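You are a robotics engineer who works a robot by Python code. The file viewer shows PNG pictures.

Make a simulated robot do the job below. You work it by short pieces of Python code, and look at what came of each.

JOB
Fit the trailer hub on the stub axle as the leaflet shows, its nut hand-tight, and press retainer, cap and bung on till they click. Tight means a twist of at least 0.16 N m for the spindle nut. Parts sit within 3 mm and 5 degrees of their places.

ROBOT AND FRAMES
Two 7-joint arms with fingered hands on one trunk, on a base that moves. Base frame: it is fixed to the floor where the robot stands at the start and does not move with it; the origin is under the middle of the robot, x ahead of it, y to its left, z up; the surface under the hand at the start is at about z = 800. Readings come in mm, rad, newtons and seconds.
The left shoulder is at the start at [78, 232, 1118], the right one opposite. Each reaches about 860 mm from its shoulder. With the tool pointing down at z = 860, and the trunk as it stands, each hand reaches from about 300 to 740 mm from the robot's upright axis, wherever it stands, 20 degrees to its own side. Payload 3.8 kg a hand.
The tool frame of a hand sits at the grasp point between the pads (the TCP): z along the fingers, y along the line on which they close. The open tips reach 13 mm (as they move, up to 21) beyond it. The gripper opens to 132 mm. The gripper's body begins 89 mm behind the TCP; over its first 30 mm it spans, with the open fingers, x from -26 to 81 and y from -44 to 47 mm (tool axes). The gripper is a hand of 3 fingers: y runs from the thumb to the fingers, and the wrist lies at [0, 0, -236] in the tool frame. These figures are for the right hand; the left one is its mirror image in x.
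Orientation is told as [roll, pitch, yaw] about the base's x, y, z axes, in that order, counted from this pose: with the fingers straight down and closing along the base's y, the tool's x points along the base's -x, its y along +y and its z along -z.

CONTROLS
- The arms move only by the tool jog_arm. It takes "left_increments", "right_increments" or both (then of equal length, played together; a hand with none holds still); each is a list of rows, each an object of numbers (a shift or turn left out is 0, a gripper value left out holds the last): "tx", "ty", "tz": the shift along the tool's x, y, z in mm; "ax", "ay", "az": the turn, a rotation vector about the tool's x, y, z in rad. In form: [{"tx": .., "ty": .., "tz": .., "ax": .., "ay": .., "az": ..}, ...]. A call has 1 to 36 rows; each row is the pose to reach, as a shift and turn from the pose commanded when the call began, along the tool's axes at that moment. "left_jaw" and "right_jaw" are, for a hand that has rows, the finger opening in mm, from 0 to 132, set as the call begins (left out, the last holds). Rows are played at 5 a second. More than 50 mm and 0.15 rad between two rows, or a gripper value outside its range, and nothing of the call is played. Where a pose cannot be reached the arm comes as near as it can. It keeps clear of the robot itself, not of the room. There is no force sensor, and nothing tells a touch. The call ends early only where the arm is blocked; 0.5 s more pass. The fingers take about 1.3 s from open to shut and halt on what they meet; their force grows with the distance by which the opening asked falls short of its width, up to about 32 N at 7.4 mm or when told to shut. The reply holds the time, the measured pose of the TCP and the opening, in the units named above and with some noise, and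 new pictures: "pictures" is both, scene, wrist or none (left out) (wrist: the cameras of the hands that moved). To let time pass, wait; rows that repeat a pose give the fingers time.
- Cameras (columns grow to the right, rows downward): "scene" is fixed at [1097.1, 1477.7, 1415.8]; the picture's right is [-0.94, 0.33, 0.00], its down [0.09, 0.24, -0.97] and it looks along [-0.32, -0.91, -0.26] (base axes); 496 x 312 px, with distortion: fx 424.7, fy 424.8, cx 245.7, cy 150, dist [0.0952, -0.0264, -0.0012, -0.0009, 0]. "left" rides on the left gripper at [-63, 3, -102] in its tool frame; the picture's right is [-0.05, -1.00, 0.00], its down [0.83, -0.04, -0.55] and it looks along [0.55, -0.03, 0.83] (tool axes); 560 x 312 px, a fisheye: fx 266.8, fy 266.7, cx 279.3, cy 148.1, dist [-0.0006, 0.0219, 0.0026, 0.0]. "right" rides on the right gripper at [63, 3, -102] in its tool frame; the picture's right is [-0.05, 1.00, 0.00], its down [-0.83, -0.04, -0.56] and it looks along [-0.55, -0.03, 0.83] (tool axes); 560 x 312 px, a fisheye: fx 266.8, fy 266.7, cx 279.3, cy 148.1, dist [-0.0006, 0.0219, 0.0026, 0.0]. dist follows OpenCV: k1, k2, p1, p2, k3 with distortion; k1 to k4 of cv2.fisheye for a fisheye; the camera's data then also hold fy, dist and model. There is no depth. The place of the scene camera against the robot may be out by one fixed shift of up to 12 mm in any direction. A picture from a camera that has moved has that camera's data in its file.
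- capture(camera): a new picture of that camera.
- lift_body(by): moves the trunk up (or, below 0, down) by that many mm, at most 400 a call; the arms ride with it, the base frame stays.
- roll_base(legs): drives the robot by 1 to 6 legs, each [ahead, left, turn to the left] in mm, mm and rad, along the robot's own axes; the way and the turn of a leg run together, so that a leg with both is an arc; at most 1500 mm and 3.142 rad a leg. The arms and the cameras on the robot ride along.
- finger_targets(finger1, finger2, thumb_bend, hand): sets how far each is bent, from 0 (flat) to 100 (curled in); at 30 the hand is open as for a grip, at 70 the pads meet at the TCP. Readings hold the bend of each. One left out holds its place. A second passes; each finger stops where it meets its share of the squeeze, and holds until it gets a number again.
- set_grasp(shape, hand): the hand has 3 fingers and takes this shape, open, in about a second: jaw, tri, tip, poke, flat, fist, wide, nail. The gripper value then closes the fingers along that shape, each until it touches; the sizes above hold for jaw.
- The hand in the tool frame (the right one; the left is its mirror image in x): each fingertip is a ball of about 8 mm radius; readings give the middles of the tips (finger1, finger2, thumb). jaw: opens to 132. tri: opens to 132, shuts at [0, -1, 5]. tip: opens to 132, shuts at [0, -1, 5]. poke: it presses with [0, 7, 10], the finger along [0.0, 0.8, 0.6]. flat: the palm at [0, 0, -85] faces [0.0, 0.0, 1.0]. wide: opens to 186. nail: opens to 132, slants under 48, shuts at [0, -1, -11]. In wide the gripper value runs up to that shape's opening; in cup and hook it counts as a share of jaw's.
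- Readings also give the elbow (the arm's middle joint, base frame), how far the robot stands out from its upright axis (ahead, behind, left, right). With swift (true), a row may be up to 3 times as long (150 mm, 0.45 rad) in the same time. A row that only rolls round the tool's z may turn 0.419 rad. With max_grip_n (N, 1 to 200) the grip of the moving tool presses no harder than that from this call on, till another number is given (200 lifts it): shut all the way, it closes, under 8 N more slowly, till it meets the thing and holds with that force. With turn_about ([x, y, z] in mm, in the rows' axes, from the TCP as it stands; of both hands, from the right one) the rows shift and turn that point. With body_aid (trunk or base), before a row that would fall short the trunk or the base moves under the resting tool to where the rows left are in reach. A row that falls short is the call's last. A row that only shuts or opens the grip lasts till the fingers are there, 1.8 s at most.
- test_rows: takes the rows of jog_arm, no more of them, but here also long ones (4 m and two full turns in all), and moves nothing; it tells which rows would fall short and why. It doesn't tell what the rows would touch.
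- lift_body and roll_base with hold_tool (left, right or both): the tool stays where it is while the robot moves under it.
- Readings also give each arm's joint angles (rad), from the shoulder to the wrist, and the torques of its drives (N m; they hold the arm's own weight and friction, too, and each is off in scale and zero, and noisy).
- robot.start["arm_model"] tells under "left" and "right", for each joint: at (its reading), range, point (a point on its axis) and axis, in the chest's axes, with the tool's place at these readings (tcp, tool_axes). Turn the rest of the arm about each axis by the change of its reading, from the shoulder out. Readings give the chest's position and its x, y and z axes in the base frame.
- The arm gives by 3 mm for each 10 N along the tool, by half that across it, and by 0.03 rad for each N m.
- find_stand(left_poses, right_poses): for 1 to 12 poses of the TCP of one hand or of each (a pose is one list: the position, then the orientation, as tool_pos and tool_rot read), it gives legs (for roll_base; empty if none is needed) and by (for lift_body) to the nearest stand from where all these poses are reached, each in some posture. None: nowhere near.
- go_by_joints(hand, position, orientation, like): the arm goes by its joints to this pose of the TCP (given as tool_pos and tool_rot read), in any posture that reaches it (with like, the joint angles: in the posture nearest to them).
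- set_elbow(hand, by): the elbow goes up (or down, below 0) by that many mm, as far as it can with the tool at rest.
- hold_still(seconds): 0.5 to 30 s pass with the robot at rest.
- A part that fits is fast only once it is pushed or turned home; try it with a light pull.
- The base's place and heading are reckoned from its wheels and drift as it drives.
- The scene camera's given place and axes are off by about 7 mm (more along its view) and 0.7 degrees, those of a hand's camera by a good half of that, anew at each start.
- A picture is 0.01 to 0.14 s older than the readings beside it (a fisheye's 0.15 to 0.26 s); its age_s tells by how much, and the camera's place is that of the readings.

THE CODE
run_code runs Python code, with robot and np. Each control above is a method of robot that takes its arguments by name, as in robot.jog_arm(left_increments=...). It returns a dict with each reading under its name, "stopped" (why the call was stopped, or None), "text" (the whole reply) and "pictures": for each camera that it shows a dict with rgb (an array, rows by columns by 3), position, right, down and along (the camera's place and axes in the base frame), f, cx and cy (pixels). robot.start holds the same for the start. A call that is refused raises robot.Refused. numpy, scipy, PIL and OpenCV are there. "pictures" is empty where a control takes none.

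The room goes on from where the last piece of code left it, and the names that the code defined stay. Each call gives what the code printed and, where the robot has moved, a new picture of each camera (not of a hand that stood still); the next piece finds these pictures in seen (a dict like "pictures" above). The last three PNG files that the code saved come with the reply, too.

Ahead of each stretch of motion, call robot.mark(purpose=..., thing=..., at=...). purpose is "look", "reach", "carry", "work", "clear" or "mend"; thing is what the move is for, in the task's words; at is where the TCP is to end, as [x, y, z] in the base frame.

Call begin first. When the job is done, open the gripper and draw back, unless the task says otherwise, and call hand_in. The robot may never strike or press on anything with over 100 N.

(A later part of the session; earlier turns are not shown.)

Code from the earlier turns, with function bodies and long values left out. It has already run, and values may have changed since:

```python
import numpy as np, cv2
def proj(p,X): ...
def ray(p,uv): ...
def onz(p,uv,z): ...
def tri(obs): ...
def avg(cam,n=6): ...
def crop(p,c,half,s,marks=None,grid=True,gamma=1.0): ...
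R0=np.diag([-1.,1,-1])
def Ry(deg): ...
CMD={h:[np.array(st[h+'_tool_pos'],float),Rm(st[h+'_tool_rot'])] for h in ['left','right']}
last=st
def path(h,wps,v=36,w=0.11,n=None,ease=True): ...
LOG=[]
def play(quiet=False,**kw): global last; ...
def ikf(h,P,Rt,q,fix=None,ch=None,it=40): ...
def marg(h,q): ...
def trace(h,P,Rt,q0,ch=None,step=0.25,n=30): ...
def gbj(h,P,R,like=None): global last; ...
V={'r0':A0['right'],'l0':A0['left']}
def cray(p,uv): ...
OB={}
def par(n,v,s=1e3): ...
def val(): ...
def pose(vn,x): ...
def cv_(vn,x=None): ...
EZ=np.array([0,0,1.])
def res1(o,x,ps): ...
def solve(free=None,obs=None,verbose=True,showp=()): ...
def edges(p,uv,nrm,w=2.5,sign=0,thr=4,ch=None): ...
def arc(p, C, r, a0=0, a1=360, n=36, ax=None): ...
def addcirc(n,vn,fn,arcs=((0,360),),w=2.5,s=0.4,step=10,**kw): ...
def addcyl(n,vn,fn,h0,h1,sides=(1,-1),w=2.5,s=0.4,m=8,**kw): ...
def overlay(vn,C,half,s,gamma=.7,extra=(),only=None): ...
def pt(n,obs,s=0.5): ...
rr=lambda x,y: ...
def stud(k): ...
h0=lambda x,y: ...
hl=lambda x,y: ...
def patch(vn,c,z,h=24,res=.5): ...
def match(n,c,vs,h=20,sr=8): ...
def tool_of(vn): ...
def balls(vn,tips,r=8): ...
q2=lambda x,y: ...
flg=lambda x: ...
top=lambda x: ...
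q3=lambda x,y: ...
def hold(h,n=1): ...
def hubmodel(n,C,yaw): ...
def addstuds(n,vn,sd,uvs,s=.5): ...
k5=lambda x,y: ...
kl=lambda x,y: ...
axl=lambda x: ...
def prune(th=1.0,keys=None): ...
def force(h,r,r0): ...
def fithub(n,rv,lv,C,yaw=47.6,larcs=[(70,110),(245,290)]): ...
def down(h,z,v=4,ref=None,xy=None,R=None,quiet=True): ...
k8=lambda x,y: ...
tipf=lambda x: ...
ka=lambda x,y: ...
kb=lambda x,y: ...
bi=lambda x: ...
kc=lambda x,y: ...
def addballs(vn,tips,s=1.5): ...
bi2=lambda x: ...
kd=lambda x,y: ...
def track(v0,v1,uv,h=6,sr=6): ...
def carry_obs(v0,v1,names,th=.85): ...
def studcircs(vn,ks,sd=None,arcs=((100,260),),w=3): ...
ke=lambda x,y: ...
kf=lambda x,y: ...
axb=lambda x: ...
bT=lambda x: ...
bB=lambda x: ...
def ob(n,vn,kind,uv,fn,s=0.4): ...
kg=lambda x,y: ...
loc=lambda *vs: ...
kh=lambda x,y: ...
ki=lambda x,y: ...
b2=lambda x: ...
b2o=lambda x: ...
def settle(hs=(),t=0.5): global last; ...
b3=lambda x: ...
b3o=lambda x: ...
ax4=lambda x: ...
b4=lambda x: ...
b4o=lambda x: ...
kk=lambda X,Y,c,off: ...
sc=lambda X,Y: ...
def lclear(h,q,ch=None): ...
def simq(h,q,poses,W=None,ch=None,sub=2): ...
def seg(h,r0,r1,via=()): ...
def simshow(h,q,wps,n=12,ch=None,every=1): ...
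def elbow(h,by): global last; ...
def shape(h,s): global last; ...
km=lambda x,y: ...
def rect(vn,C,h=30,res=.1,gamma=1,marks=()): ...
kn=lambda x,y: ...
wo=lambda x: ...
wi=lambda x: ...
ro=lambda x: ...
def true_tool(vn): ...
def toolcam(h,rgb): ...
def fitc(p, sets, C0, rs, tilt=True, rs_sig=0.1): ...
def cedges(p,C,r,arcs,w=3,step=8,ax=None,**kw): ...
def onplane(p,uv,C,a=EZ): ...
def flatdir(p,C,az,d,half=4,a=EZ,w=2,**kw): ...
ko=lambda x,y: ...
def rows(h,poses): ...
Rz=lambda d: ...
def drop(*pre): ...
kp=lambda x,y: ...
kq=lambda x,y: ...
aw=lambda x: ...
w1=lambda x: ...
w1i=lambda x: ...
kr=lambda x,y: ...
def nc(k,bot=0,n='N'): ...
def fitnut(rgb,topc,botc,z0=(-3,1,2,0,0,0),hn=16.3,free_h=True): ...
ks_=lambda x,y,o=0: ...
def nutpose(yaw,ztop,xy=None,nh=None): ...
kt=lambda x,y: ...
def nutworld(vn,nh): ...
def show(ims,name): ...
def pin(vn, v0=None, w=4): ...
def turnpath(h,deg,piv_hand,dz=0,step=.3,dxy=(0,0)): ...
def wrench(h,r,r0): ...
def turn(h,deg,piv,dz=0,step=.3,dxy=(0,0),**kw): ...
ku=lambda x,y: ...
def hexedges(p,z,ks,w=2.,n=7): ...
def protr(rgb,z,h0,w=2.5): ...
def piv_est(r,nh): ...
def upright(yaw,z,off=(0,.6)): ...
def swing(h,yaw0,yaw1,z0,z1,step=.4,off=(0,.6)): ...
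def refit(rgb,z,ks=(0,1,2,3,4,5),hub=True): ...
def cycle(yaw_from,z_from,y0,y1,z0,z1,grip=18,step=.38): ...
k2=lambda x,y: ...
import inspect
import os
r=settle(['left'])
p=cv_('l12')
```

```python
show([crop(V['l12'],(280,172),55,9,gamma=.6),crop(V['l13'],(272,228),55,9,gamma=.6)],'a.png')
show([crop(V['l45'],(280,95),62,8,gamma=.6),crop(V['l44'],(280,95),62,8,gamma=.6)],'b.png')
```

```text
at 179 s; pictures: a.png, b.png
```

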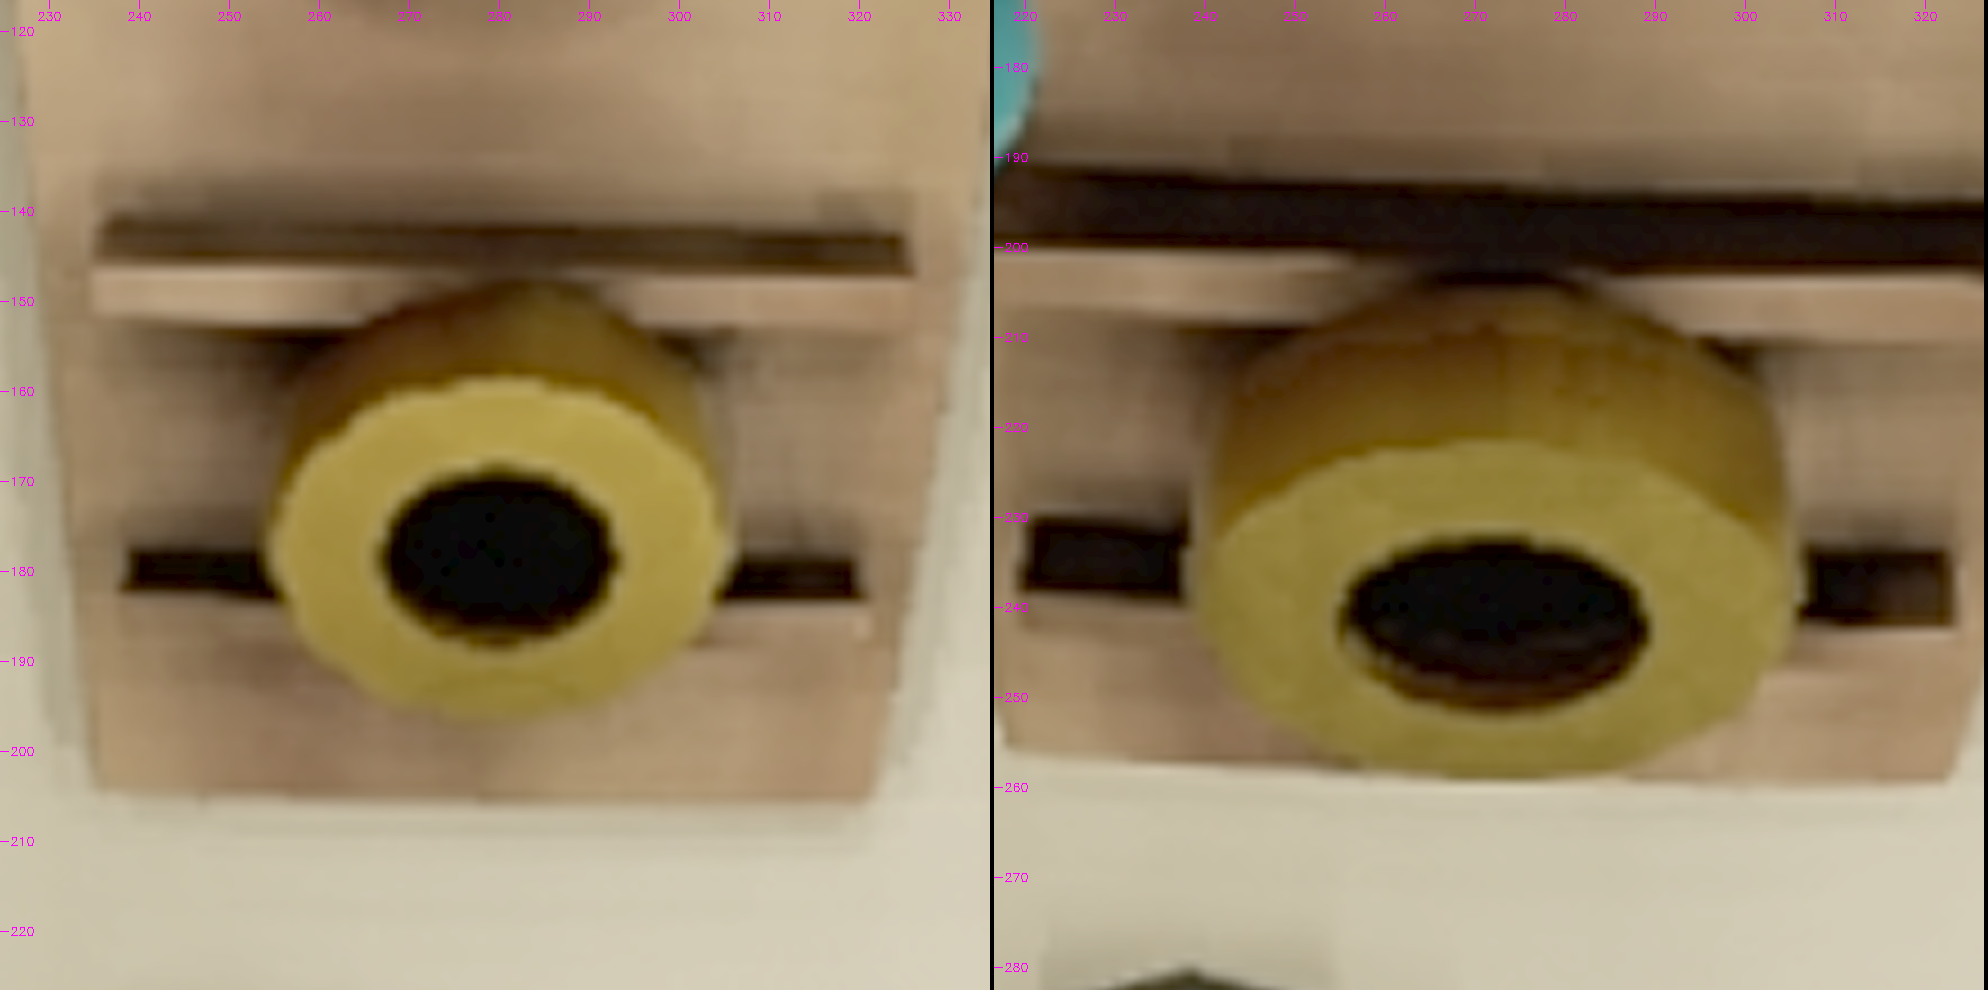

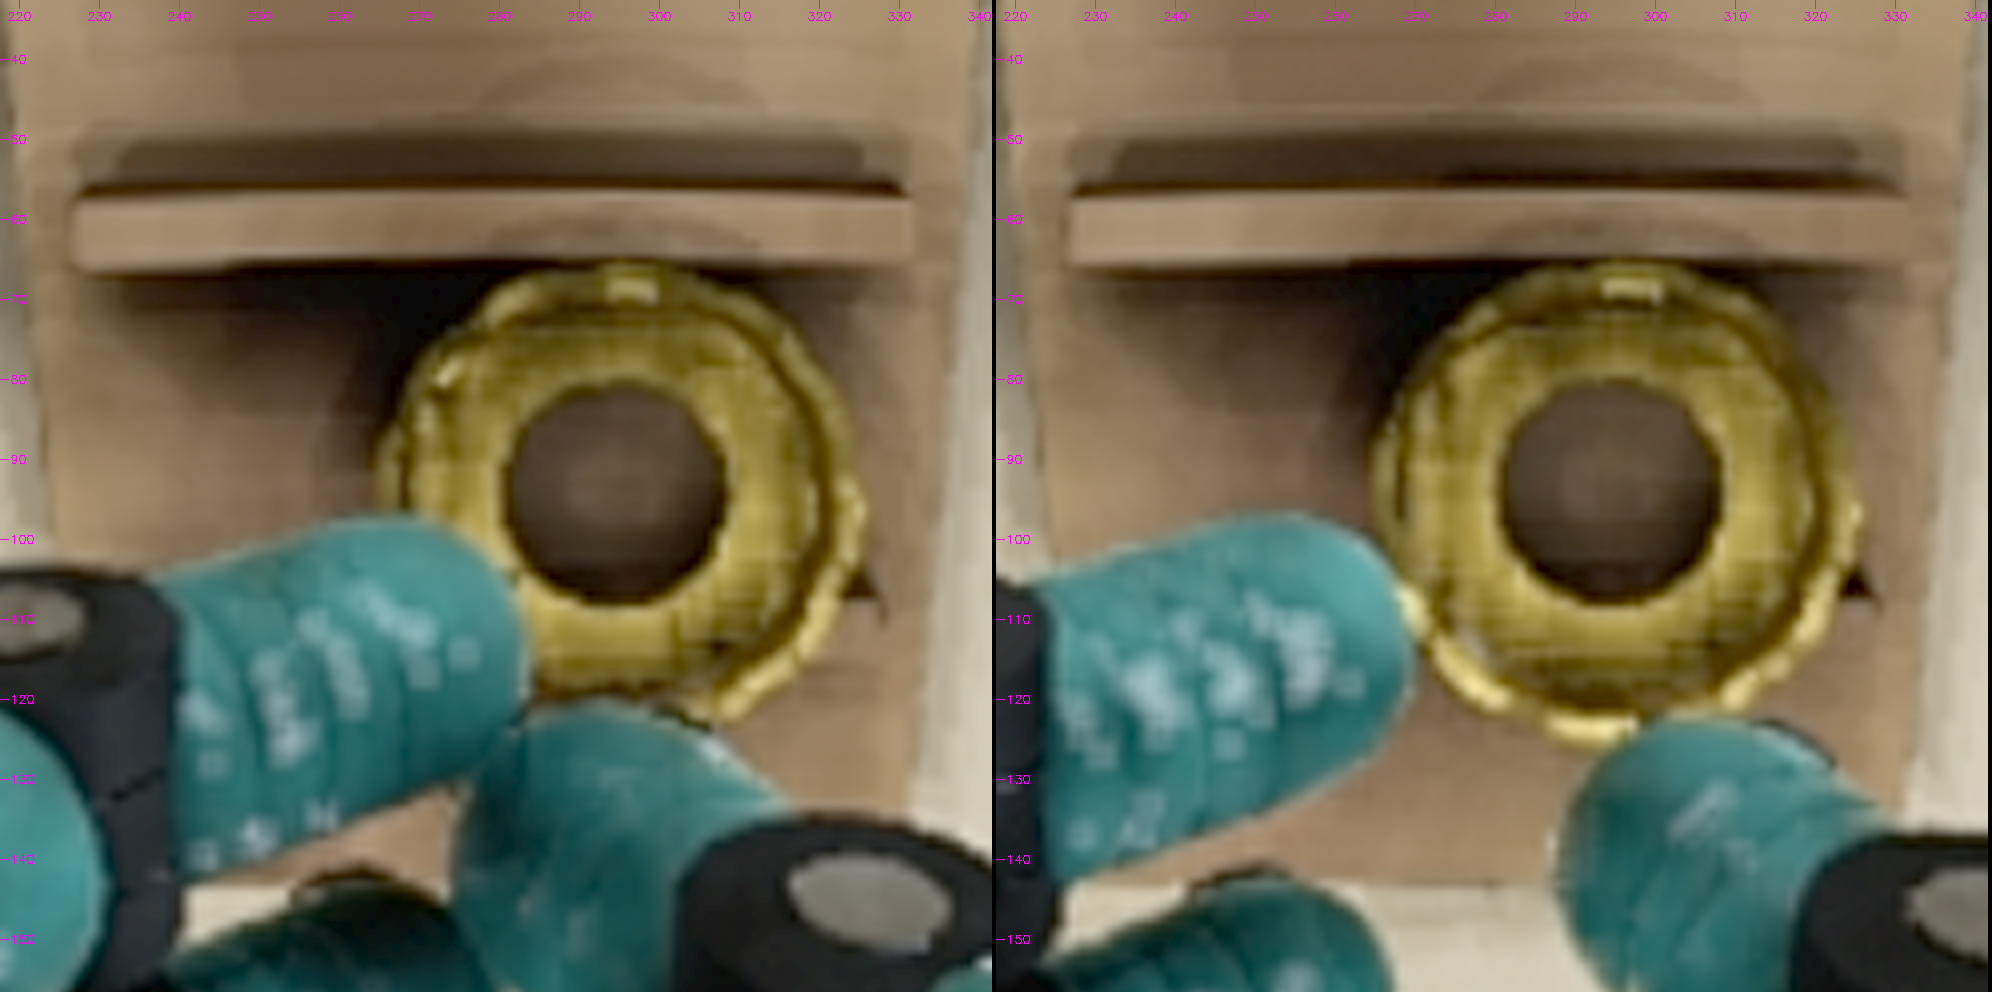

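```python
par('RL',[608.5,242.5,816,8.5],[50,50,50,20]); par('RD',[34,21.5,16.5,6,39,45],10)
def rp(a,b,low=False):
    def f(x):
        c=x['RL'];t=np.radians(c[3]);d=x['RD'];u=np.array([np.cos(t),np.sin(t),0]);v=np.array([-np.sin(t),np.cos(t),0])
        if b=='B': return c[:3]+u*a*d[4]-v*d[5]-EZ*d[3]
        return c[:3]+u*a*d[0]+v*np.sign(b)*(d[1] if abs(b)==2 else d[2])-(EZ*d[3] if low else 0)
    return f
pts={'l41':[((-1,2),(223,63.7)),((1,2),(336,64.3)),((-1,1),(223.3,72.8)),((1,1),(335.3,72.8)),((-1,-1),(228,117.3)),((1,-1),(331,117.6)),((-1,-2),(228.5,125)),((1,-2),(331,124.5)),((-1,'B'),(226.7,153.5)),((1,'B'),(332.5,153.5)),((-1,-1,1),(229.5,113)),((1,-1,1),(329.5,113))],
'l42':[((-1,2),(204,90)),((1,2),(351.5,90)),((1,1),(351,101)),((-1,'B'),(214.5,192.5)),((1,'B'),(342.5,192.5))],
'l12':[((-1,2),(234.7,146)),((1,2),(326,147.3)),((-1,-1),(238,182.3)),((1,-1),(321,183.5)),((-1,'B'),(235.5,204.3)),((1,'B'),(321.5,205.5)),((-1,-1,1),(239,177.5)),((1,-1,1),(319.5,178.7)),((-1,2,1),(236.5,140.7)),((1,2,1),(324.7,142.5))],
'l13':[((-1,-1),(219.3,238.3)),((1,-1),(323,242)),((-1,-1,1),(220.5,230)),((1,-1,1),(322.7,233.7)),((-1,'B'),(218,255.5)),((1,'B'),(322.5,259.5))],
'l45':[((-1,2),(226.8,57.6)),((1,2),(331.6,57.4)),((-1,1),(227.3,66.3)),((1,1),(331.6,65.8))],
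'l44':[((-1,2),(226.8,57.4)),((1,2),(331.6,57.2)),((-1,1),(227.3,66.2)),((1,1),(331.6,65.8))]}
for vn,L in pts.items():
    for i,(k,uv) in enumerate(L): ob('rl%d'%i,vn,'pt',np.array(uv,float),rp(*k),.6)
vs=['l41','l42','l12','l13','l45','l44']
addcirc('ro','l42',OB['ro@l13'][3],[(0,360)],w=4)
fr=['RT','rro','RL','RD']+['v_'+v for v in vs]
solve(fr,loc(*vs),True,['RT','rro','RL','RD'])
x=val();RT=x['RT']
for vn,uv in [('l13',(273,203.7)),('l13',(273,208.7)),('l12',(282,147.8)),('l42',(278,92)),('l41',(279,66))]:
    p=cv_(vn);r_=ray(p,np.array(uv,float));out=[]
    for rr in [18.4,19,20]:
        d=p['position'][:2]-RT[:2];t=np.roots([r_[:2]@r_[:2],2*d@r_[:2],d@d-rr*rr]).min();out.append(round(RT[2]-(p['position'][2]+t*r_[2]),1))
    print(vn,uv,out)
print(true_tool('l42')[0])
```

```text
rms {'wo@l12': 0.19, 'ro@l12': 0.54, 'N@l12': 1.0, 'cap@l12': 0.07, 'wo@l13': 0.44, 'ro@l13': 0.46, 'ro@l41': 0.52, 'rl0@l41': 0.3, 'rl1@l41': 0.19, 'rl2@l41': 0.05, 'rl3@l41': 0.06, 'rl4@l41': 0.2, 'rl5@l41': 0.11, 'rl6@l41': 0.03, 'rl7@l41': 0.46, 'rl8@l41': 0.33, 'rl9@l41': 0.23, 'rl10@l41': 0.08, 'rl11@l41': 0.05, 'rl0@l42': 0.36, 'rl1@l42': 0.06, 'rl2@l42': 0.46, 'rl3@l42': 0.12, 'rl4@l42': 0.24, 'rl0@l12': 0.34, 'rl1@l12': 0.24, 'rl2@l12': 0.21, 'rl3@l12': 0.25, 'rl4@l12': 0.12, 'rl5@l12': 0.14, 'rl6@l12': 0.2, 'rl7@l12': 0.16, 'rl8@l12': 0.14, 'rl9@l12': 0.24, 'rl0@l13': 0.2, 'rl1@l13': 0.46, 'rl2@l13': 0.28, 'rl3@l13': 0.04, 'rl4@l13': 0.35, 'rl5@l13': 0.14, 'rl0@l45': 0.09, 'rl1@l45': 0.15, 'rl2@l45': 0.22, 'rl3@l45': 0.23, 'rl0@l44': 0.13, 'rl1@l44': 0.18, 'rl2@l44': 0.24, 'rl3@l44': 0.24, 'ro@l42': 1.06}
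RT [608.19 243.23 830.96] +- [0.19 0.74 0.73]
rro [18.19] +- [0.14]
RL [608.26 242.95 818.51   8.21] +- [0.22 0.8  0.93 0.14]
RD [33.42 20.67 15.14  6.63 39.1  47.93] +- [0.24 0.21 0.19 0.33 0.33 0.49]
l13 (273, 203.7) [np.float64(13.2), np.float64(12.6), np.float64(11.7)]
l13 (273, 208.7) [np.float64(9.5), np.float64(8.9), np.float64(8.0)]
l12 (282, 147.8) [np.float64(13.6), np.float64(12.7), np.float64(11.3)]
l42 (278, 92) [np.float64(13.3), np.float64(11.8), np.float64(9.3)]
l41 (279, 66) [np.float64(12.5), np.float64(10.5), np.float64(7.0)]
[608.91 242.81 830.21]
at 179 s; pictures: none, as the robot has not moved
```

```python
for r in LOG:
    t=r['clock']
    if t<95 or t>170:
        print(t,'R',np.round(r['right_tool_pos']).astype(int),r['right_shape'],r['right_width'],'| L',np.round(r['left_tool_pos'],1),r['left_shape'],r['left_width'],r['left_fingertips'] if r['left_shape']=='nail' else '')
show([crop(V[k],(280,150),95,3,gamma=.7) for k in ['l13','l14','l15']],'a.png')
show([crop(V[k],(280,150),95,3,gamma=.7) for k in ['l16','l17','l19']],'b.png')
show([crop(V[k],(280,150),95,3,gamma=.7) for k in ['r13','r14','r15']],'c.png')
```

```text
4.5 R [ 299 -526  991] jaw 131.9 | L [ 356.7  104.8 1152.5] jaw 132.0 
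7.2 R [ 303 -522  934] jaw 82.3 | L [ 356.8  104.9 1152.2] jaw 132.0 
8.4 R [ 302 -524  882] jaw 82.3 | L [ 356.8  104.8 1152.3] jaw 132.0 
10.8 R [ 304 -523  883] jaw 49.5 | L [ 356.8  104.8 1152.2] jaw 132.0 
12.1 R [ 305 -521  926] jaw 49.2 | L [ 356.5  104.4 1152.8] jaw 132.0 
16.4 R [ 367 -106 1084] jaw 49.3 | L [ 356.5  105.3 1151.7] jaw 132.0 
18.5 R [ 365 -105 1042] jaw 49.3 | L [ 356.6  105.3 1151.6] jaw 132.0 
20.2 R [ 365 -106 1026] jaw 49.3 | L [ 356.7  105.4 1151.7] jaw 132.0 
21.5 R [ 366 -106 1013] jaw 49.1 | L [ 356.6  105.3 1151.7] jaw 132.0 
22.7 R [ 364 -106  990] jaw 48.8 | L [ 356.7  105.4 1151.7] jaw 132.0 
24.2 R [ 365 -107  961] jaw 48.8 | L [ 356.7  105.4 1151.7] jaw 132.0 
25.1 R [ 365 -104  954] jaw 48.8 | L [ 356.6  105.3 1151.7] jaw 132.0 
26.0 R [ 367 -106  950] jaw 48.8 | L [ 356.5  105.3 1151.7] jaw 132.0 
26.6 R [ 365 -104  948] jaw 48.8 | L [ 356.4  105.4 1151.8] jaw 132.0 
27.3 R [ 367 -105  946] jaw 49.1 | L [ 356.3  105.7 1151.6] jaw 132.0 
28.8 R [ 366 -104  948] jaw 73.6 | L [ 356.4  104.1 1151.8] jaw 132.0 
30.0 R [ 366 -105 1027] jaw 73.6 | L [ 356.4  104.1 1151.8] jaw 132.0 
33.9 R [ 620 -522  874] jaw 62.0 | L [ 356.3  104.1 1152. ] jaw 132.0 
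35.5 R [ 619 -524  822] jaw 62.0 | L [ 356.2  104.1 1152.1] jaw 132.0 
37.2 R [ 618 -526  824] jaw 30.0 | L [ 356.1  104.4 1152. ] jaw 132.0 
38.5 R [ 617 -525  855] jaw 5.6 | L [ 356.3  104.1 1152. ] jaw 132.0 
41.0 R [ 623 -526  822] jaw 57.4 | L [ 356.3  104.1 1152. ] jaw 132.0 
42.0 R [ 622 -526  816] jaw 57.4 | L [ 356.3  104.1 1152. ] jaw 132.0 
43.3 R [ 622 -526  815] jaw 37.8 | L [ 356.5  104.1 1151.9] jaw 132.0 
44.6 R [ 619 -523  850] jaw 38.1 | L [ 356.4  104.2 1152. ] jaw 132.0 
48.7 R [ 366 -105 1012] jaw 37.9 | L [ 356.3  104.1 1152.1] jaw 132.0 
50.2 R [ 364 -101  981] jaw 37.9 | L [ 356.4  104.2 1152. ] jaw 132.0 
51.1 R [ 366 -103  978] jaw 37.9 | L [ 356.4  104.1 1152. ] jaw 132.0 
51.6 R [ 366 -103  978] jaw 37.9 | L [ 356.4  104.1 1152. ] jaw 132.0 
52.3 R [ 366 -105  976] jaw 37.9 | L [ 356.4  104.1 1152. ] jaw 132.0 
53.6 R [ 365 -106  976] jaw 52.0 | L [ 356.3  104.1 1152. ] jaw 132.0 
56.3 R [ 366 -241 1004] jaw 52.0 | L [ 580.1  288.7 1085.3] jaw 70.0 
58.1 R [ 366 -241 1004] jaw 52.0 | L [ 579.7  288.2 1085.3] jaw 70.0 
59.0 R [ 366 -241 1005] jaw 52.0 | L [ 579.8  288.6 1085.5] nail 131.2 [[-12.0, 72.8, 6.2], [11.7, 72.8, 6.6], [-0.4, -72.7, 4.4]]
62.6 R [ 366 -240 1005] jaw 52.0 | L [594.4 305.3 879.5] nail 48.5 [[-11.9, 32.2, -11.4], [11.7, 31.2, -10.3], [0.3, -32.6, -11.5]]
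63.1 R [ 366 -240 1005] jaw 52.0 | L [594.5 305.2 879.9] nail 48.5 [[-11.9, 32.2, -11.4], [11.7, 31.2, -10.3], [0.3, -32.6, -11.5]]
64.5 R [ 366 -240 1005] jaw 52.0 | L [600.4 303.1 821.4] nail 48.5 [[-11.9, 32.2, -11.4], [11.7, 31.2, -10.3], [0.3, -32.6, -11.5]]
65.0 R [ 366 -241 1005] jaw 52.0 | L [600.5 302.8 821.8] nail 48.5 [[-11.9, 32.2, -11.4], [11.7, 31.2, -10.3], [0.3, -32.6, -11.5]]
66.0 R [ 366 -240 1005] jaw 52.0 | L [598.4 300.5 811.6] nail 48.5 [[-11.9, 32.2, -11.4], [11.7, 31.2, -10.3], [0.3, -32.6, -11.5]]
66.7 R [ 366 -241 1005] jaw 52.0 | L [597.4 302.  807.8] nail 48.5 [[-11.9, 32.2, -11.4], [11.7, 31.2, -10.3], [0.3, -32.6, -11.5]]
67.4 R [ 366 -241 1005] jaw 52.0 | L [598.  301.1 805.5] nail 48.5 [[-11.9, 32.2, -11.4], [11.7, 31.2, -10.3], [0.3, -32.6, -11.5]]
68.2 R [ 366 -241 1005] jaw 52.0 | L [597.4 300.6 805. ] nail 48.6 [[-11.9, 32.2, -11.4], [11.7, 31.2, -10.3], [0.3, -32.6, -11.5]]
68.7 R [ 366 -241 1005] jaw 52.0 | L [597.1 300.6 804.9] nail 48.3 [[-12.0, 30.6, -11.6], [12.2, 31.1, -10.9], [0.3, -32.6, -11.5]]
69.6 R [ 366 -241 1005] jaw 52.0 | L [597.9 300.6 804.4] nail 34.1 [[-12.8, 23.2, -11.3], [11.7, 22.0, -11.2], [0.2, -24.8, -11.4]]
70.1 R [ 366 -241 1005] jaw 52.0 | L [597.8 300.6 804.2] nail 29.7 [[-11.8, 22.0, -11.0], [12.8, 20.0, -10.7], [0.5, -26.1, -13.0]]
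71.5 R [ 366 -241 1005] jaw 52.0 | L [596.5 301.4 835.2] nail 28.5 [[-11.3, 22.9, -9.7], [11.7, 20.6, -11.6], [-0.1, -25.3, -11.7]]
79.2 R [ 366 -240 1005] jaw 52.0 | L [ 365.7 -101.6  990.5] nail 28.1 [[-11.3, 21.9, -11.2], [11.6, 20.5, -11.1], [-0.1, -25.3, -11.7]]
79.7 R [ 366 -240 1005] jaw 52.0 | L [ 365.8 -101.7  990.5] nail 28.1 [[-11.3, 21.9, -11.2], [11.6, 20.5, -11.1], [-0.1, -25.3, -11.7]]
80.8 R [ 366 -240 1005] jaw 52.0 | L [ 367.5 -103.   978.5] nail 27.9 [[-11.3, 21.9, -11.2], [11.6, 20.5, -11.1], [0.4, -25.9, -11.2]]
81.3 R [ 366 -240 1005] jaw 52.0 | L [ 367.5 -103.   978.5] nail 27.9 [[-11.3, 21.9, -11.2], [11.6, 20.5, -11.1], [0.4, -25.9, -11.2]]
82.4 R [ 366 -241 1005] jaw 52.0 | L [ 367.4 -102.6  972.8] nail 27.9 [[-11.3, 21.9, -11.2], [11.6, 20.5, -11.1], [0.4, -25.9, -11.2]]
84.1 R [ 366 -241 1005] jaw 52.0 | L [ 366.2 -103.1  961.7] nail 27.9 [[-11.3, 21.9, -11.2], [11.6, 20.5, -11.1], [0.4, -25.9, -11.2]]
84.6 R [ 366 -241 1005] jaw 52.0 | L [ 366.3 -103.1  961.7] nail 27.9 [[-11.3, 21.9, -11.2], [11.6, 20.5, -11.1], [0.4, -25.9, -11.2]]
85.7 R [ 366 -240 1005] jaw 52.0 | L [ 366.2 -103.1  961.9] nail 47.8 [[-12.1, 31.9, -11.4], [11.2, 31.4, -11.6], [-0.7, -32.6, -11.8]]
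86.9 R [ 366 -240 1005] jaw 52.0 | L [ 366.1 -103.8 1006. ] nail 47.9 [[-12.1, 31.9, -11.4], [11.2, 31.4, -11.6], [-0.7, -32.6, -11.8]]
87.4 R [ 366 -240 1005] jaw 52.0 | L [ 366.2 -104.1 1005.9] nail 47.9 [[-12.1, 31.9, -11.4], [11.2, 31.4, -11.6], [-0.7, -32.6, -11.8]]
88.3 R [ 366 -241 1005] jaw 52.0 | L [ 366.1 -104.1 1005.8] jaw 129.8 
94.0 R [ 366 -240 1005] jaw 52.0 | L [598.4 123.1 861.6] jaw 49.0 
94.5 R [ 366 -240 1005] jaw 52.0 | L [598.4 123.1 861.5] jaw 49.0 
173.2 R [ 366 -241 1006] jaw 52.0 | L [607.7 242.1 872.1] jaw 55.0 
173.7 R [ 366 -241 1006] jaw 52.0 | L [607.6 242.  872.2] jaw 55.0 
175.0 R [ 365 -242 1006] jaw 52.0 | L [608.1 242.4 828.7] jaw 47.9 
175.5 R [ 365 -241 1006] jaw 52.0 | L [608.1 242.4 829.1] jaw 47.6 
176.6 R [ 364 -241 1006] jaw 52.0 | L [607.5 242.4 830.5] jaw 33.1 
177.9 R [ 365 -241 1006] jaw 52.0 | L [606.8 241.7 885.1] jaw 10.0 
178.6 R [ 365 -241 1006] jaw 52.0 | L [606.7 241.8 884.9] jaw 0.0
at 179 s; pictures: a.png, b.png, c.png
```

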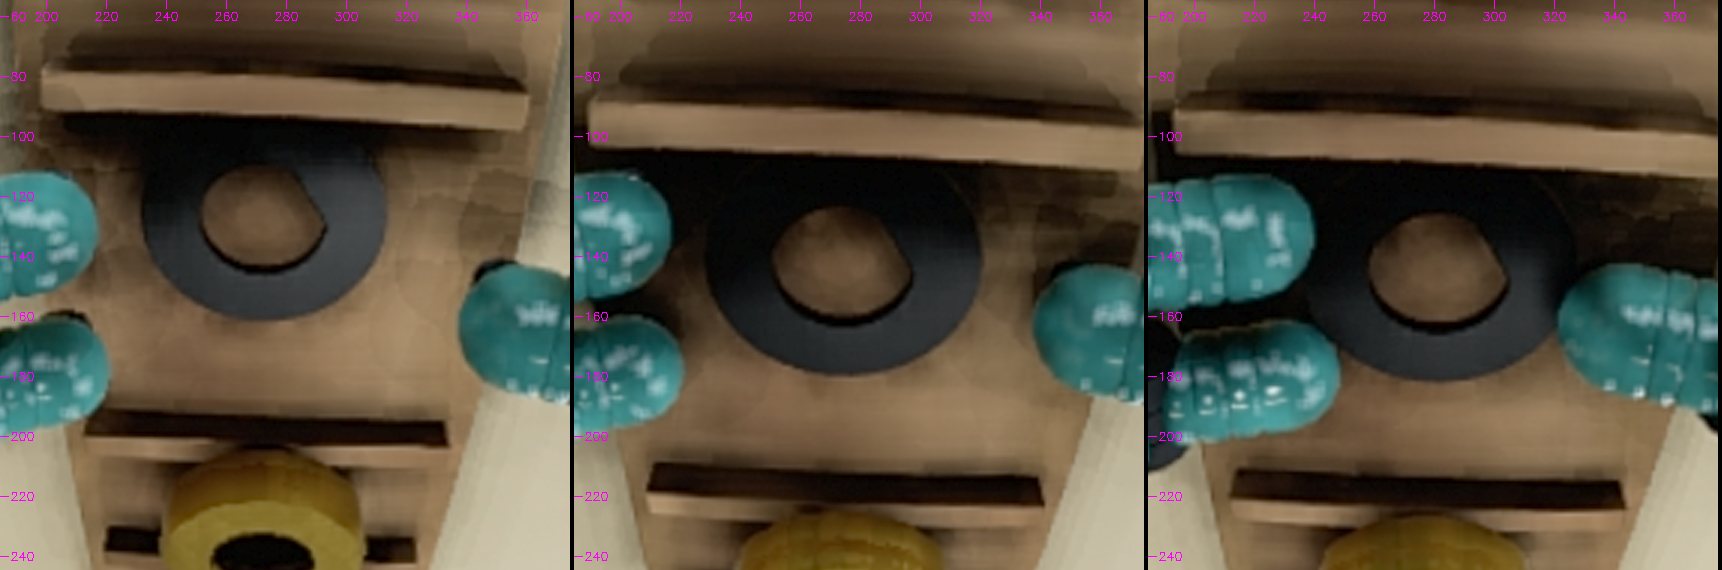

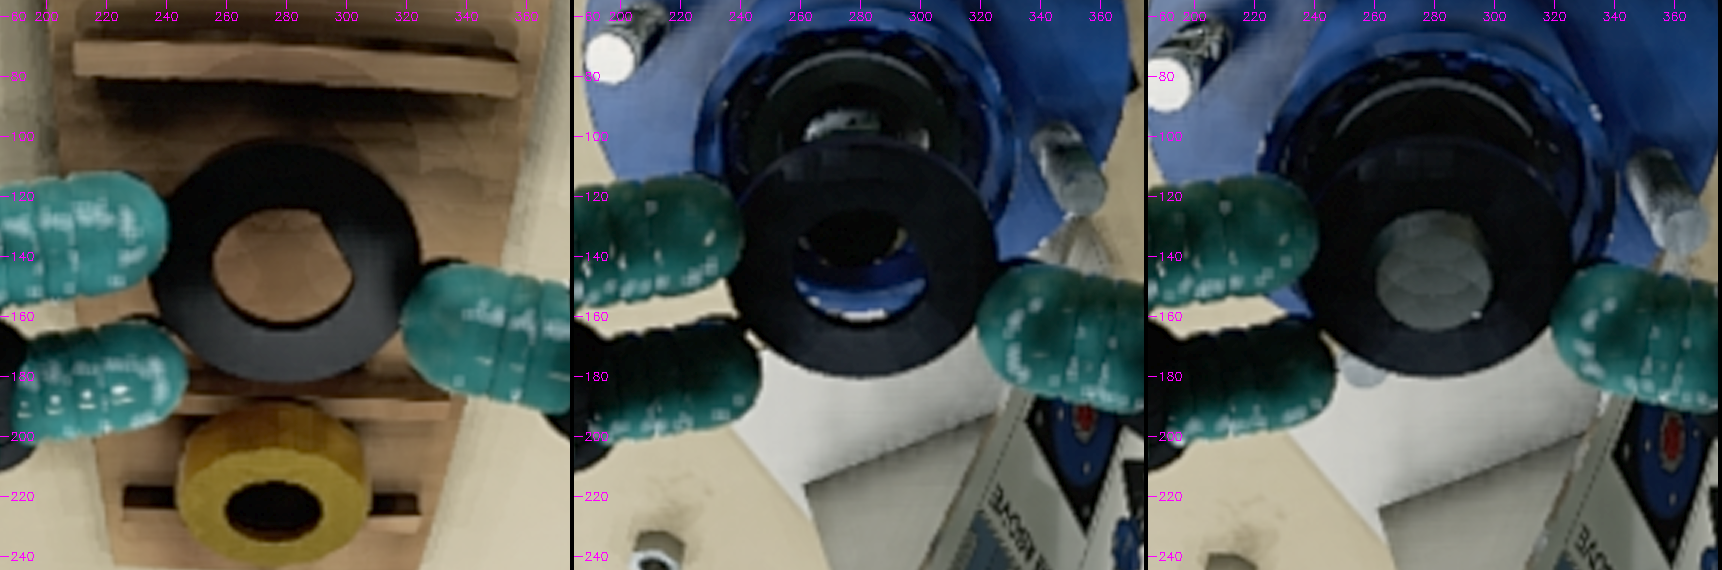

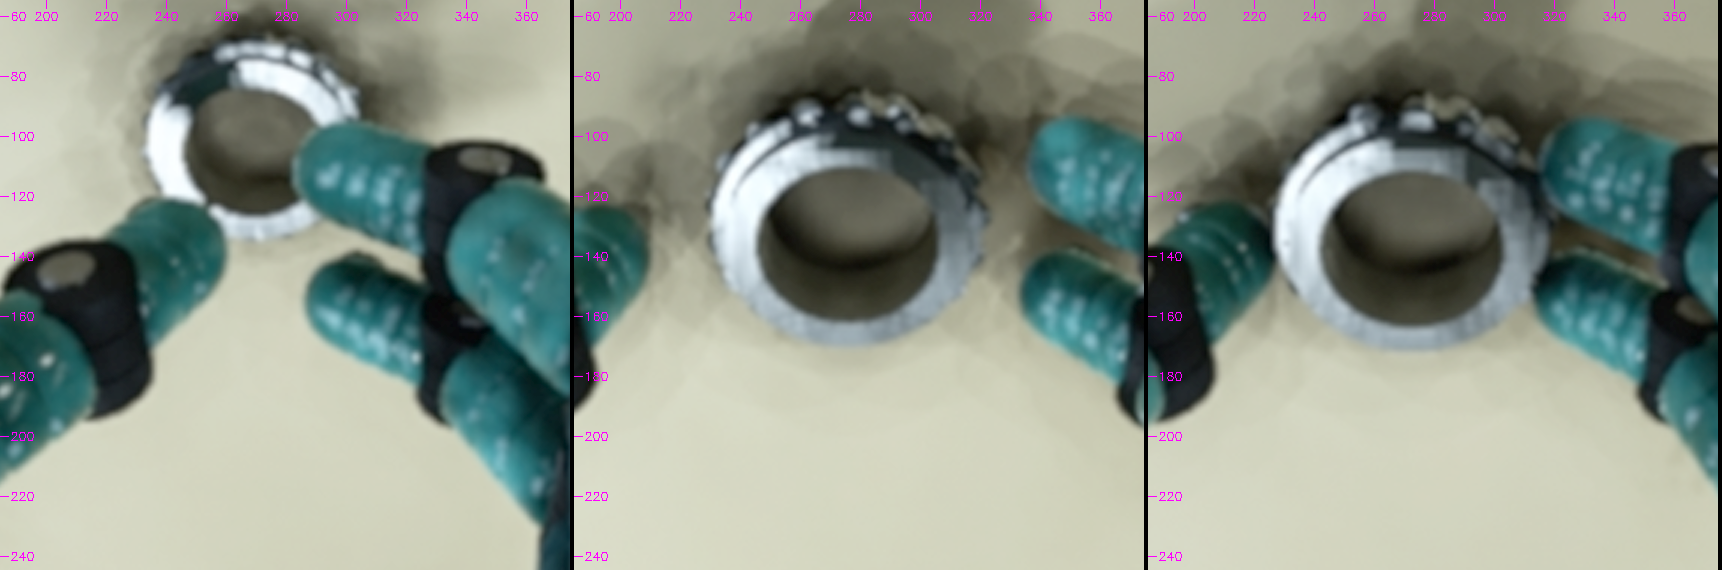

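```python
x=val();print(x['rball'],x['fo0l0'],x['fo1l0'],x['fo2l0'],x['he_l'])
p=toolcam('left',V['l43']['rgb'])
tips=np.array([[-12.7, 24.5, 5.3], [11.7, 25.2, 5.3], [0.5, -26.7, 4.5]])@R0.T
def ballo(p,C,r):
    d=C-p['position'];d/=np.linalg.norm(d);e1=np.cross(d,[0,1,0]);e1/=np.linalg.norm(e1);e2=np.cross(d,e1);t=np.linspace(0,2*np.pi,50)
    return proj(p,C+r*(np.outer(np.cos(t),e1)+np.outer(np.sin(t),e2)))
C0=np.array([0,0.5,1.]);S=[]
for ww in [5,2]:
    e1=edges(p,*arc(p,C0,18.3,0,360,40),w=ww);e2=edges(p,*arc(p,C0,9.6,0,360,30),w=ww)
    z,sd=fitc(p,[(e1,0,0),(e2,1,0)],C0,[18.3,9.6],rs_sig=[.1,.5]);C0=z[:3];print(z,sd)
mk=[(ballo(p,t,8),(255,255,0)) for t in tips]+[(proj(p,tips),(255,0,0)),(arc(p,C0,18.3,n=60)[0],(0,255,0)),(arc(p,C0-EZ*12.5,18.3,n=60)[0],(0,255,255))]
show([crop(p,(275,140),85,10,mk,gamma=.55)[200:1400]],'a.png')
```

```text
[7.19 8.3 ] [-0.34 -0.34] [ 0.65 -0.05] [0.19 0.03] [ 0.16 -2.15  3.03 -0.    0.    0.  ]
[ 0.58  1.89  0.22  0.   -0.01 18.3   9.77] [0.49 0.07 0.78 0.01 0.01 0.1  0.08]
[ 0.38  1.93 -0.05 -0.01 -0.01 18.3   9.78] [0.49 0.07 0.78 0.01 0.01 0.1  0.08]
at 179 s; pictures: a.png
```

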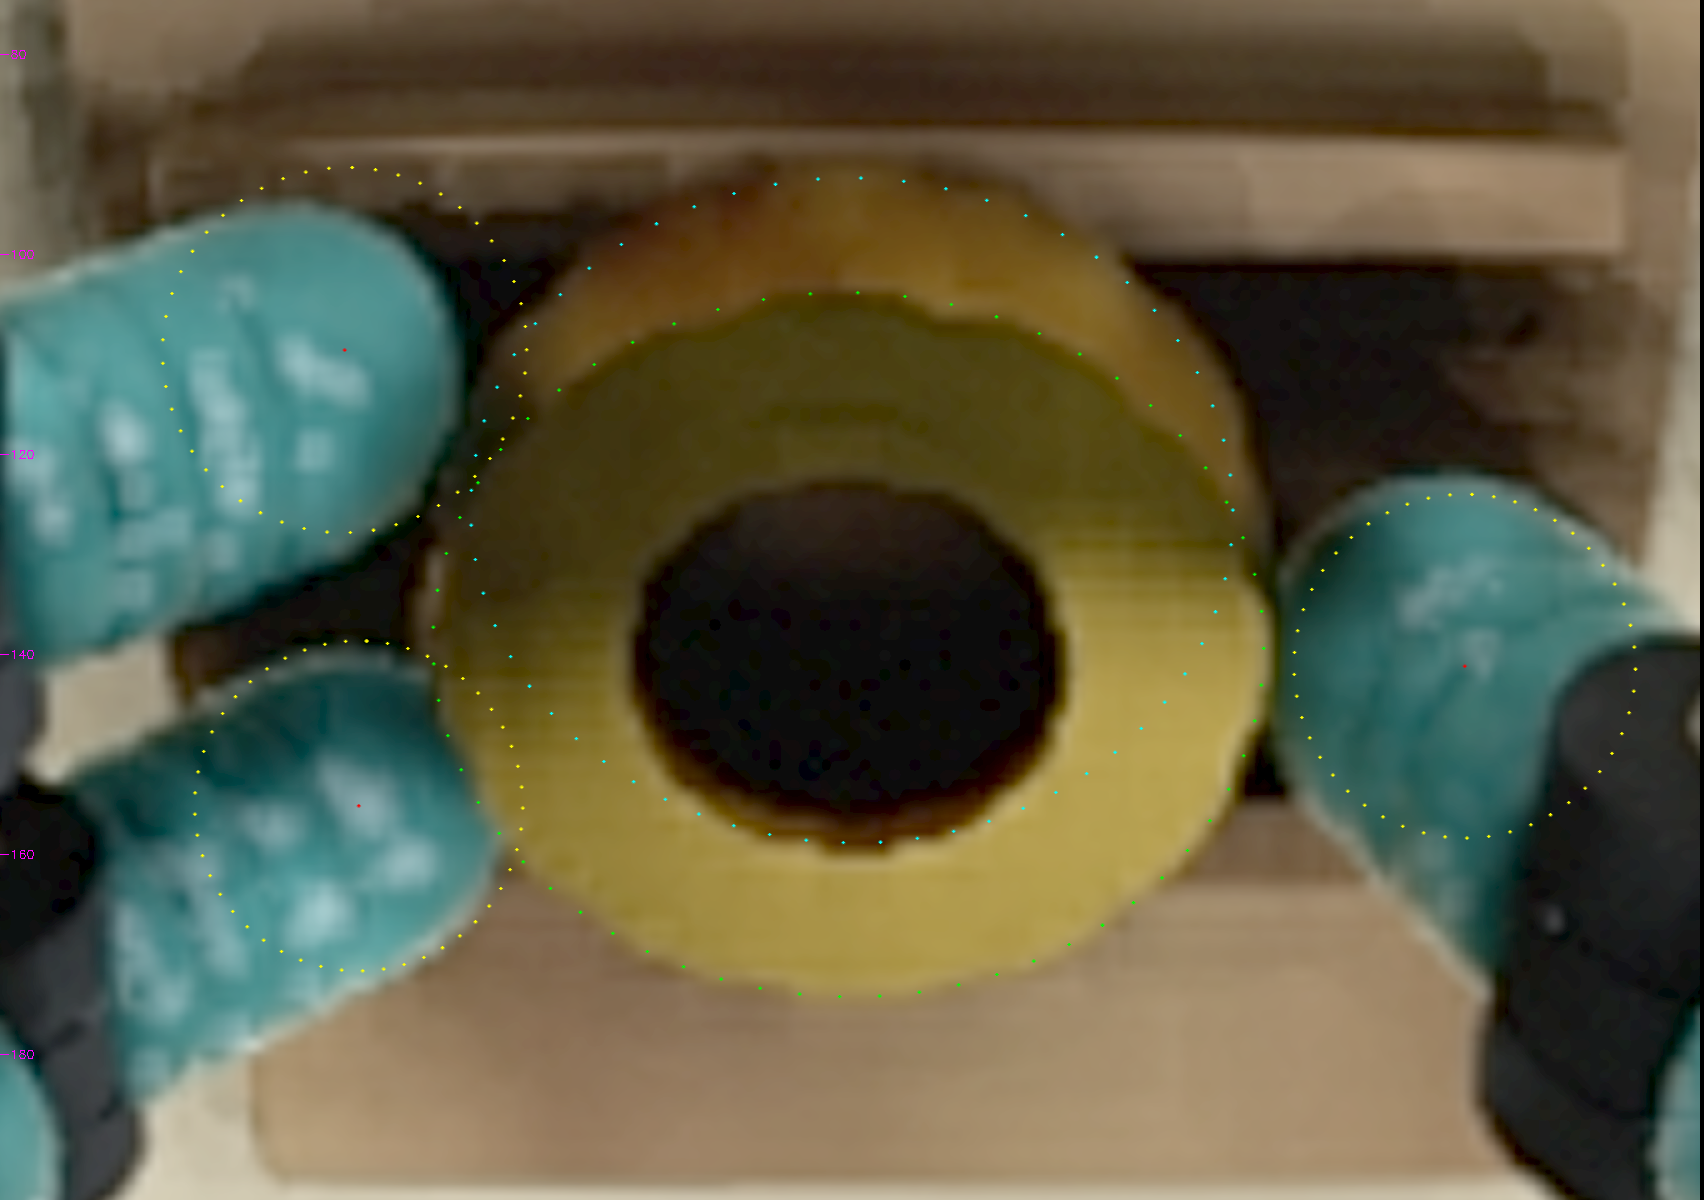

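```python
x=val();RL=x['RL'];RD=x['RD'];t=np.radians(RL[3]);uu=np.array([np.cos(t),np.sin(t),0]);vv=np.array([-np.sin(t),np.cos(t),0]);O=RL[:3].copy()
toR=lambda P:np.array([(P-O)@uu,(P-O)@vv,P[2]-O[2]])
frR=lambda a,b,c:O+uu*a+vv*b+EZ*c
par('FP',[11,-2,-3,0.0,0.3],[20,20,20,1,1]);par('Rrim',19.4,.7);par('Rhole',9.75,.1)
def fax(x):
    a=x['FP'];n=uu*a[3]+vv*a[4]+EZ;return n/np.linalg.norm(n)
fpl=lambda x,h: frR(*x['FP'][:3])+fax(x)*h
for vn in ['l44','l45']:
    p=cv_(vn)
    hole=np.array([(294.6+13.9*np.cos(a),94.2+14.1*np.sin(a)) for a in np.linspace(0,2*np.pi,24,endpoint=False)]);c=hole.mean(0)
    e=edges(p,hole,(hole-c)/np.linalg.norm(hole-c,axis=1)[:,None],w=2);e=e[~((e[:,0]<285)&(e[:,1]>98))] if vn=='l45' else e
    ob('fh',vn,'circ',e,lambda x:(fpl(x,1.5),x['Rhole'],fax(x)),.35)
ob('fr','l44','circ',np.array([(264.3,92),(266,84),(269,78),(278,69.5),(286,66.3),(296,65),(305,66.5),(315,73),(321,82),(325,91),(325.7,97),(323.5,107),(320,114),(311,121.3),(292,125.7),(280,122.3),(273,117.5)],float),lambda x:(fpl(x,12.5),x['Rrim'],fax(x)),.6)
solve(['FP','Rrim','Rhole'],['fh@l44','fh@l45','fr@l44'],True,['FP','Rrim'])
x=val();a=fax(x);print('tilt',np.degrees(np.arccos(a[2])),'plate centre',toR(fpl(x,0)),'mid',fpl(x,6.2))
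d=vv-a*(a@vv);d/=np.linalg.norm(d)
for nm,P in [('near plate',fpl(x,0)+18.3*d),('far plate',fpl(x,0)-18.3*d),('near rim',fpl(x,12.5)+19.4*d),('far rim',fpl(x,12.5)-19.4*d)]: print(nm,toR(P))
print('washer rails',[toR(onz(cv_('l13'),np.array(u,float),O[2])) for u in [(280,199),(280,203)]], [toR(onz(cv_('l12'),np.array(u,float),O[2])) for u in [(280,146.7)]])
print(toR(np.array(x['W'])),toR(np.array([*CMD['left'][0]])),toR(true_tool('l45')[0]))
show([overlay('l44',(294,95),45,10,.6),rect('l12',frR(0,30,0),70,.16,.7)],'a.png')
```

```text
rms {'fh@l44': 0.14, 'fh@l45': 0.14, 'fr@l44': 0.37}
FP [ 9.97 -5.51 -0.66 -0.03  0.3 ] +- [0.15 0.77 1.86 0.02 0.03]
Rrim [19.38] +- [0.27]
tilt 16.84433344558143 plate centre [ 9.97 -5.51 -0.66] mid [618.48 240.67 823.78]
near plate [10.14 12.01 -5.94]
far plate [  9.81 -23.03   4.61]
near rim [ 9.78 16.67  5.71]
far rim [  9.44 -20.48  16.89]
washer rails [array([ 3.18, 23.29,  0.  ]), array([ 3.34, 20.21,  0.  ])] [array([-0.66, 20.39,  0.  ])]
[-2.48 62.87 -5.49] [-0.73 -1.87 66.49] [-0.13 -0.82 67.29]
at 179 s; pictures: a.png
```

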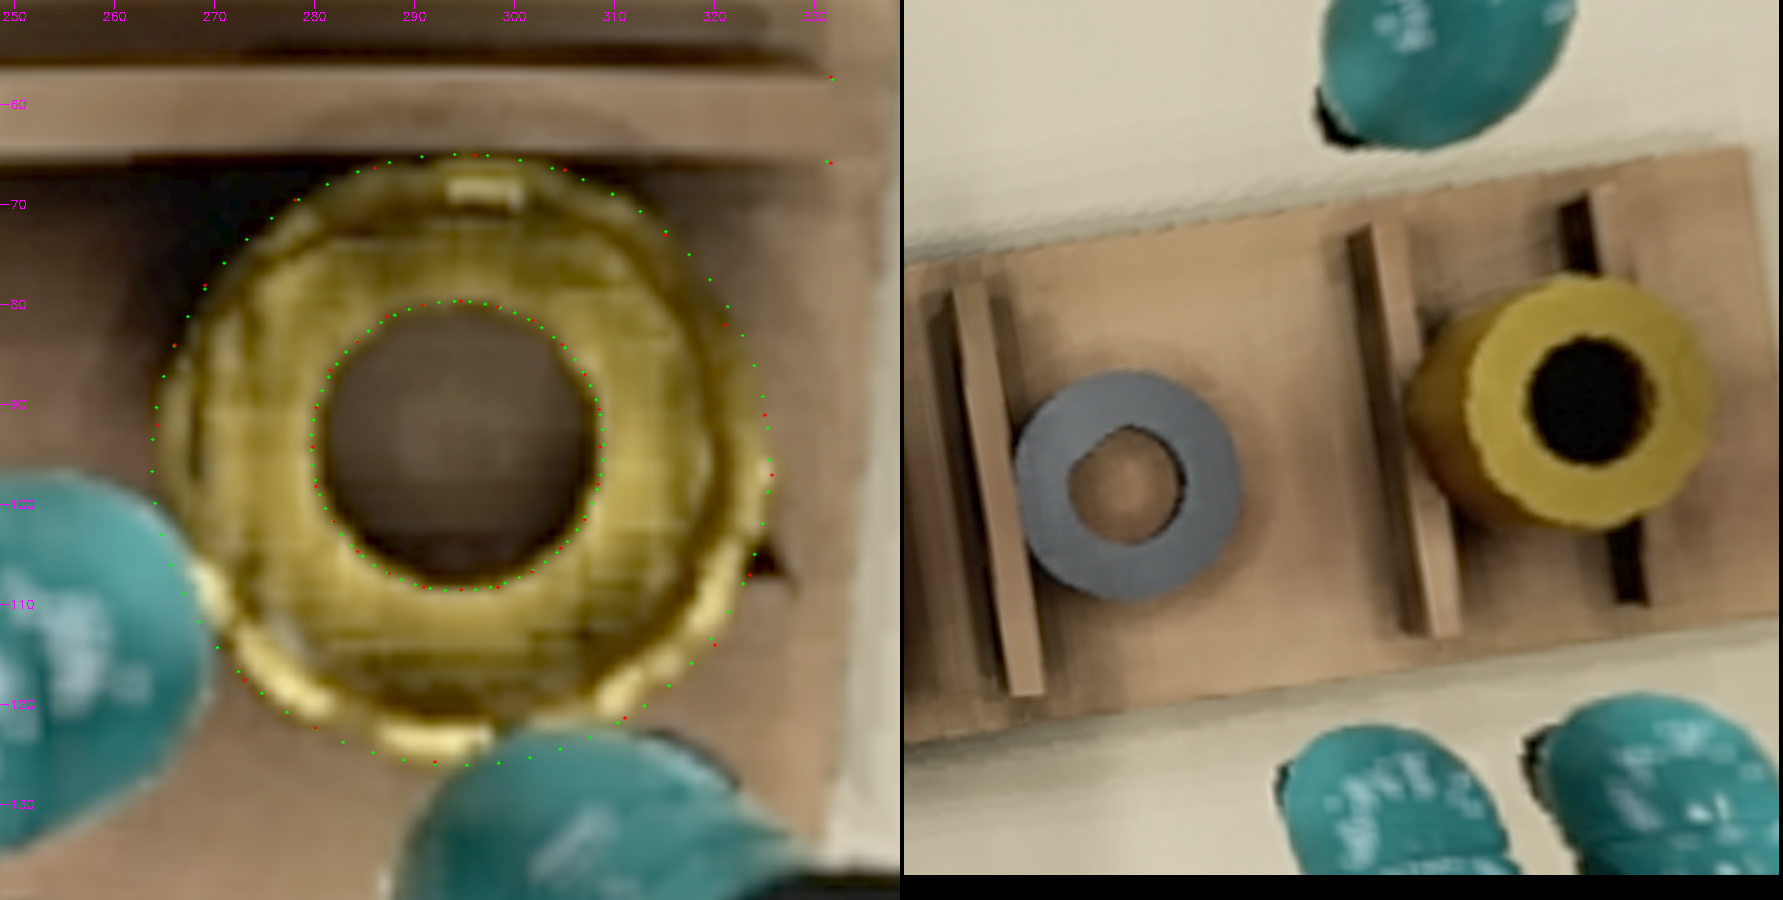

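```python
import shutil,importlib
print(shutil.which('gcc'),shutil.which('cc'),importlib.util.find_spec('numba'),os.cpu_count())
q=np.array(last['left_joint angles'])
P0=frR(10,16,11)
simshow('left',q,[((612,250,875),Ry(150)),(P0,Ry(188.2))],n=5)
print([ (j['range']) for j in robot.start['arm_model']['left']['joints']] if 'joints' in robot.start['arm_model']['left'] else robot.start['arm_model']['left'])
# finger slant from the scene views
show([crop(V['s2'],(255,185),25,16,gamma=.7),crop(V['s3'],(255,180),25,16,gamma=.7)],'a.png')
```

```text
None None None 2
   [609. 243. 884.] [ 2.16  1.04 -1.89  1.31 -1.15  1.27  1.01] elb [ 356.  382. 1198.] clear 103 marg 0.67
   [610. 247. 880.] [ 2.17  1.04 -1.93  1.3  -1.13  1.25  1.31] elb [ 356.  380. 1199.] clear 103 marg 0.64
   [612. 250. 875.] [ 2.18  1.03 -1.97  1.29 -1.11  1.22  1.62] elb [ 357.  378. 1200.] clear 101 marg 0.60
   [614. 255. 858.] [ 2.17  1.01 -2.01  1.27 -1.09  1.18  1.93] elb [ 360.  375. 1195.] clear 93 marg 0.56
   [616. 260. 830.] [ 2.14  0.99 -2.05  1.25 -1.07  1.11  2.22] elb [ 365.  371. 1184.] clear 77 marg 0.51
{'at': [2.3904, 1.09694, -1.06884, 1.90171, -0.90757, 1.8949, -0.05061], 'range': [[-1.15192, 2.96706], [-0.40143, 2.56563], [-2.56563, 2.56563], [0.03491, 2.51327], [-2.86234, 2.86234], [-2.00713, 2.00713], [-3.00197, 3.00197]], 'point': [[20.0, 173.9, 0.0], [33.9, 232.5, 33.7], [80.1, 284.0, 101.4], [190.0, 379.9, 276.1], [196.2, 296.8, 330.9], [179.4, 105.3, 394.1], [201.6, 105.3, 343.7]], 'axis': [[0.0, -0.9553, -0.2955], [-0.7309, -0.2017, 0.652], [-0.477, -0.5324, -0.6993], [0.8756, -0.2187, -0.4307], [0.0827, 0.9464, -0.3123], [0.9141, 0.0528, 0.4021], [-0.4027, 0.0008, 0.9153]], 'slides': [False, False, False, False, False, False, False], 'tcp': [274.6, 105.1, 177.7], 'tool_axes':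 [[-0.9153, -0.0022, -0.4027], [-0.0017, 1.0, -0.0016], [0.4027, -0.0008, -0.9153]]}
at 179 s; pictures: a.png
```

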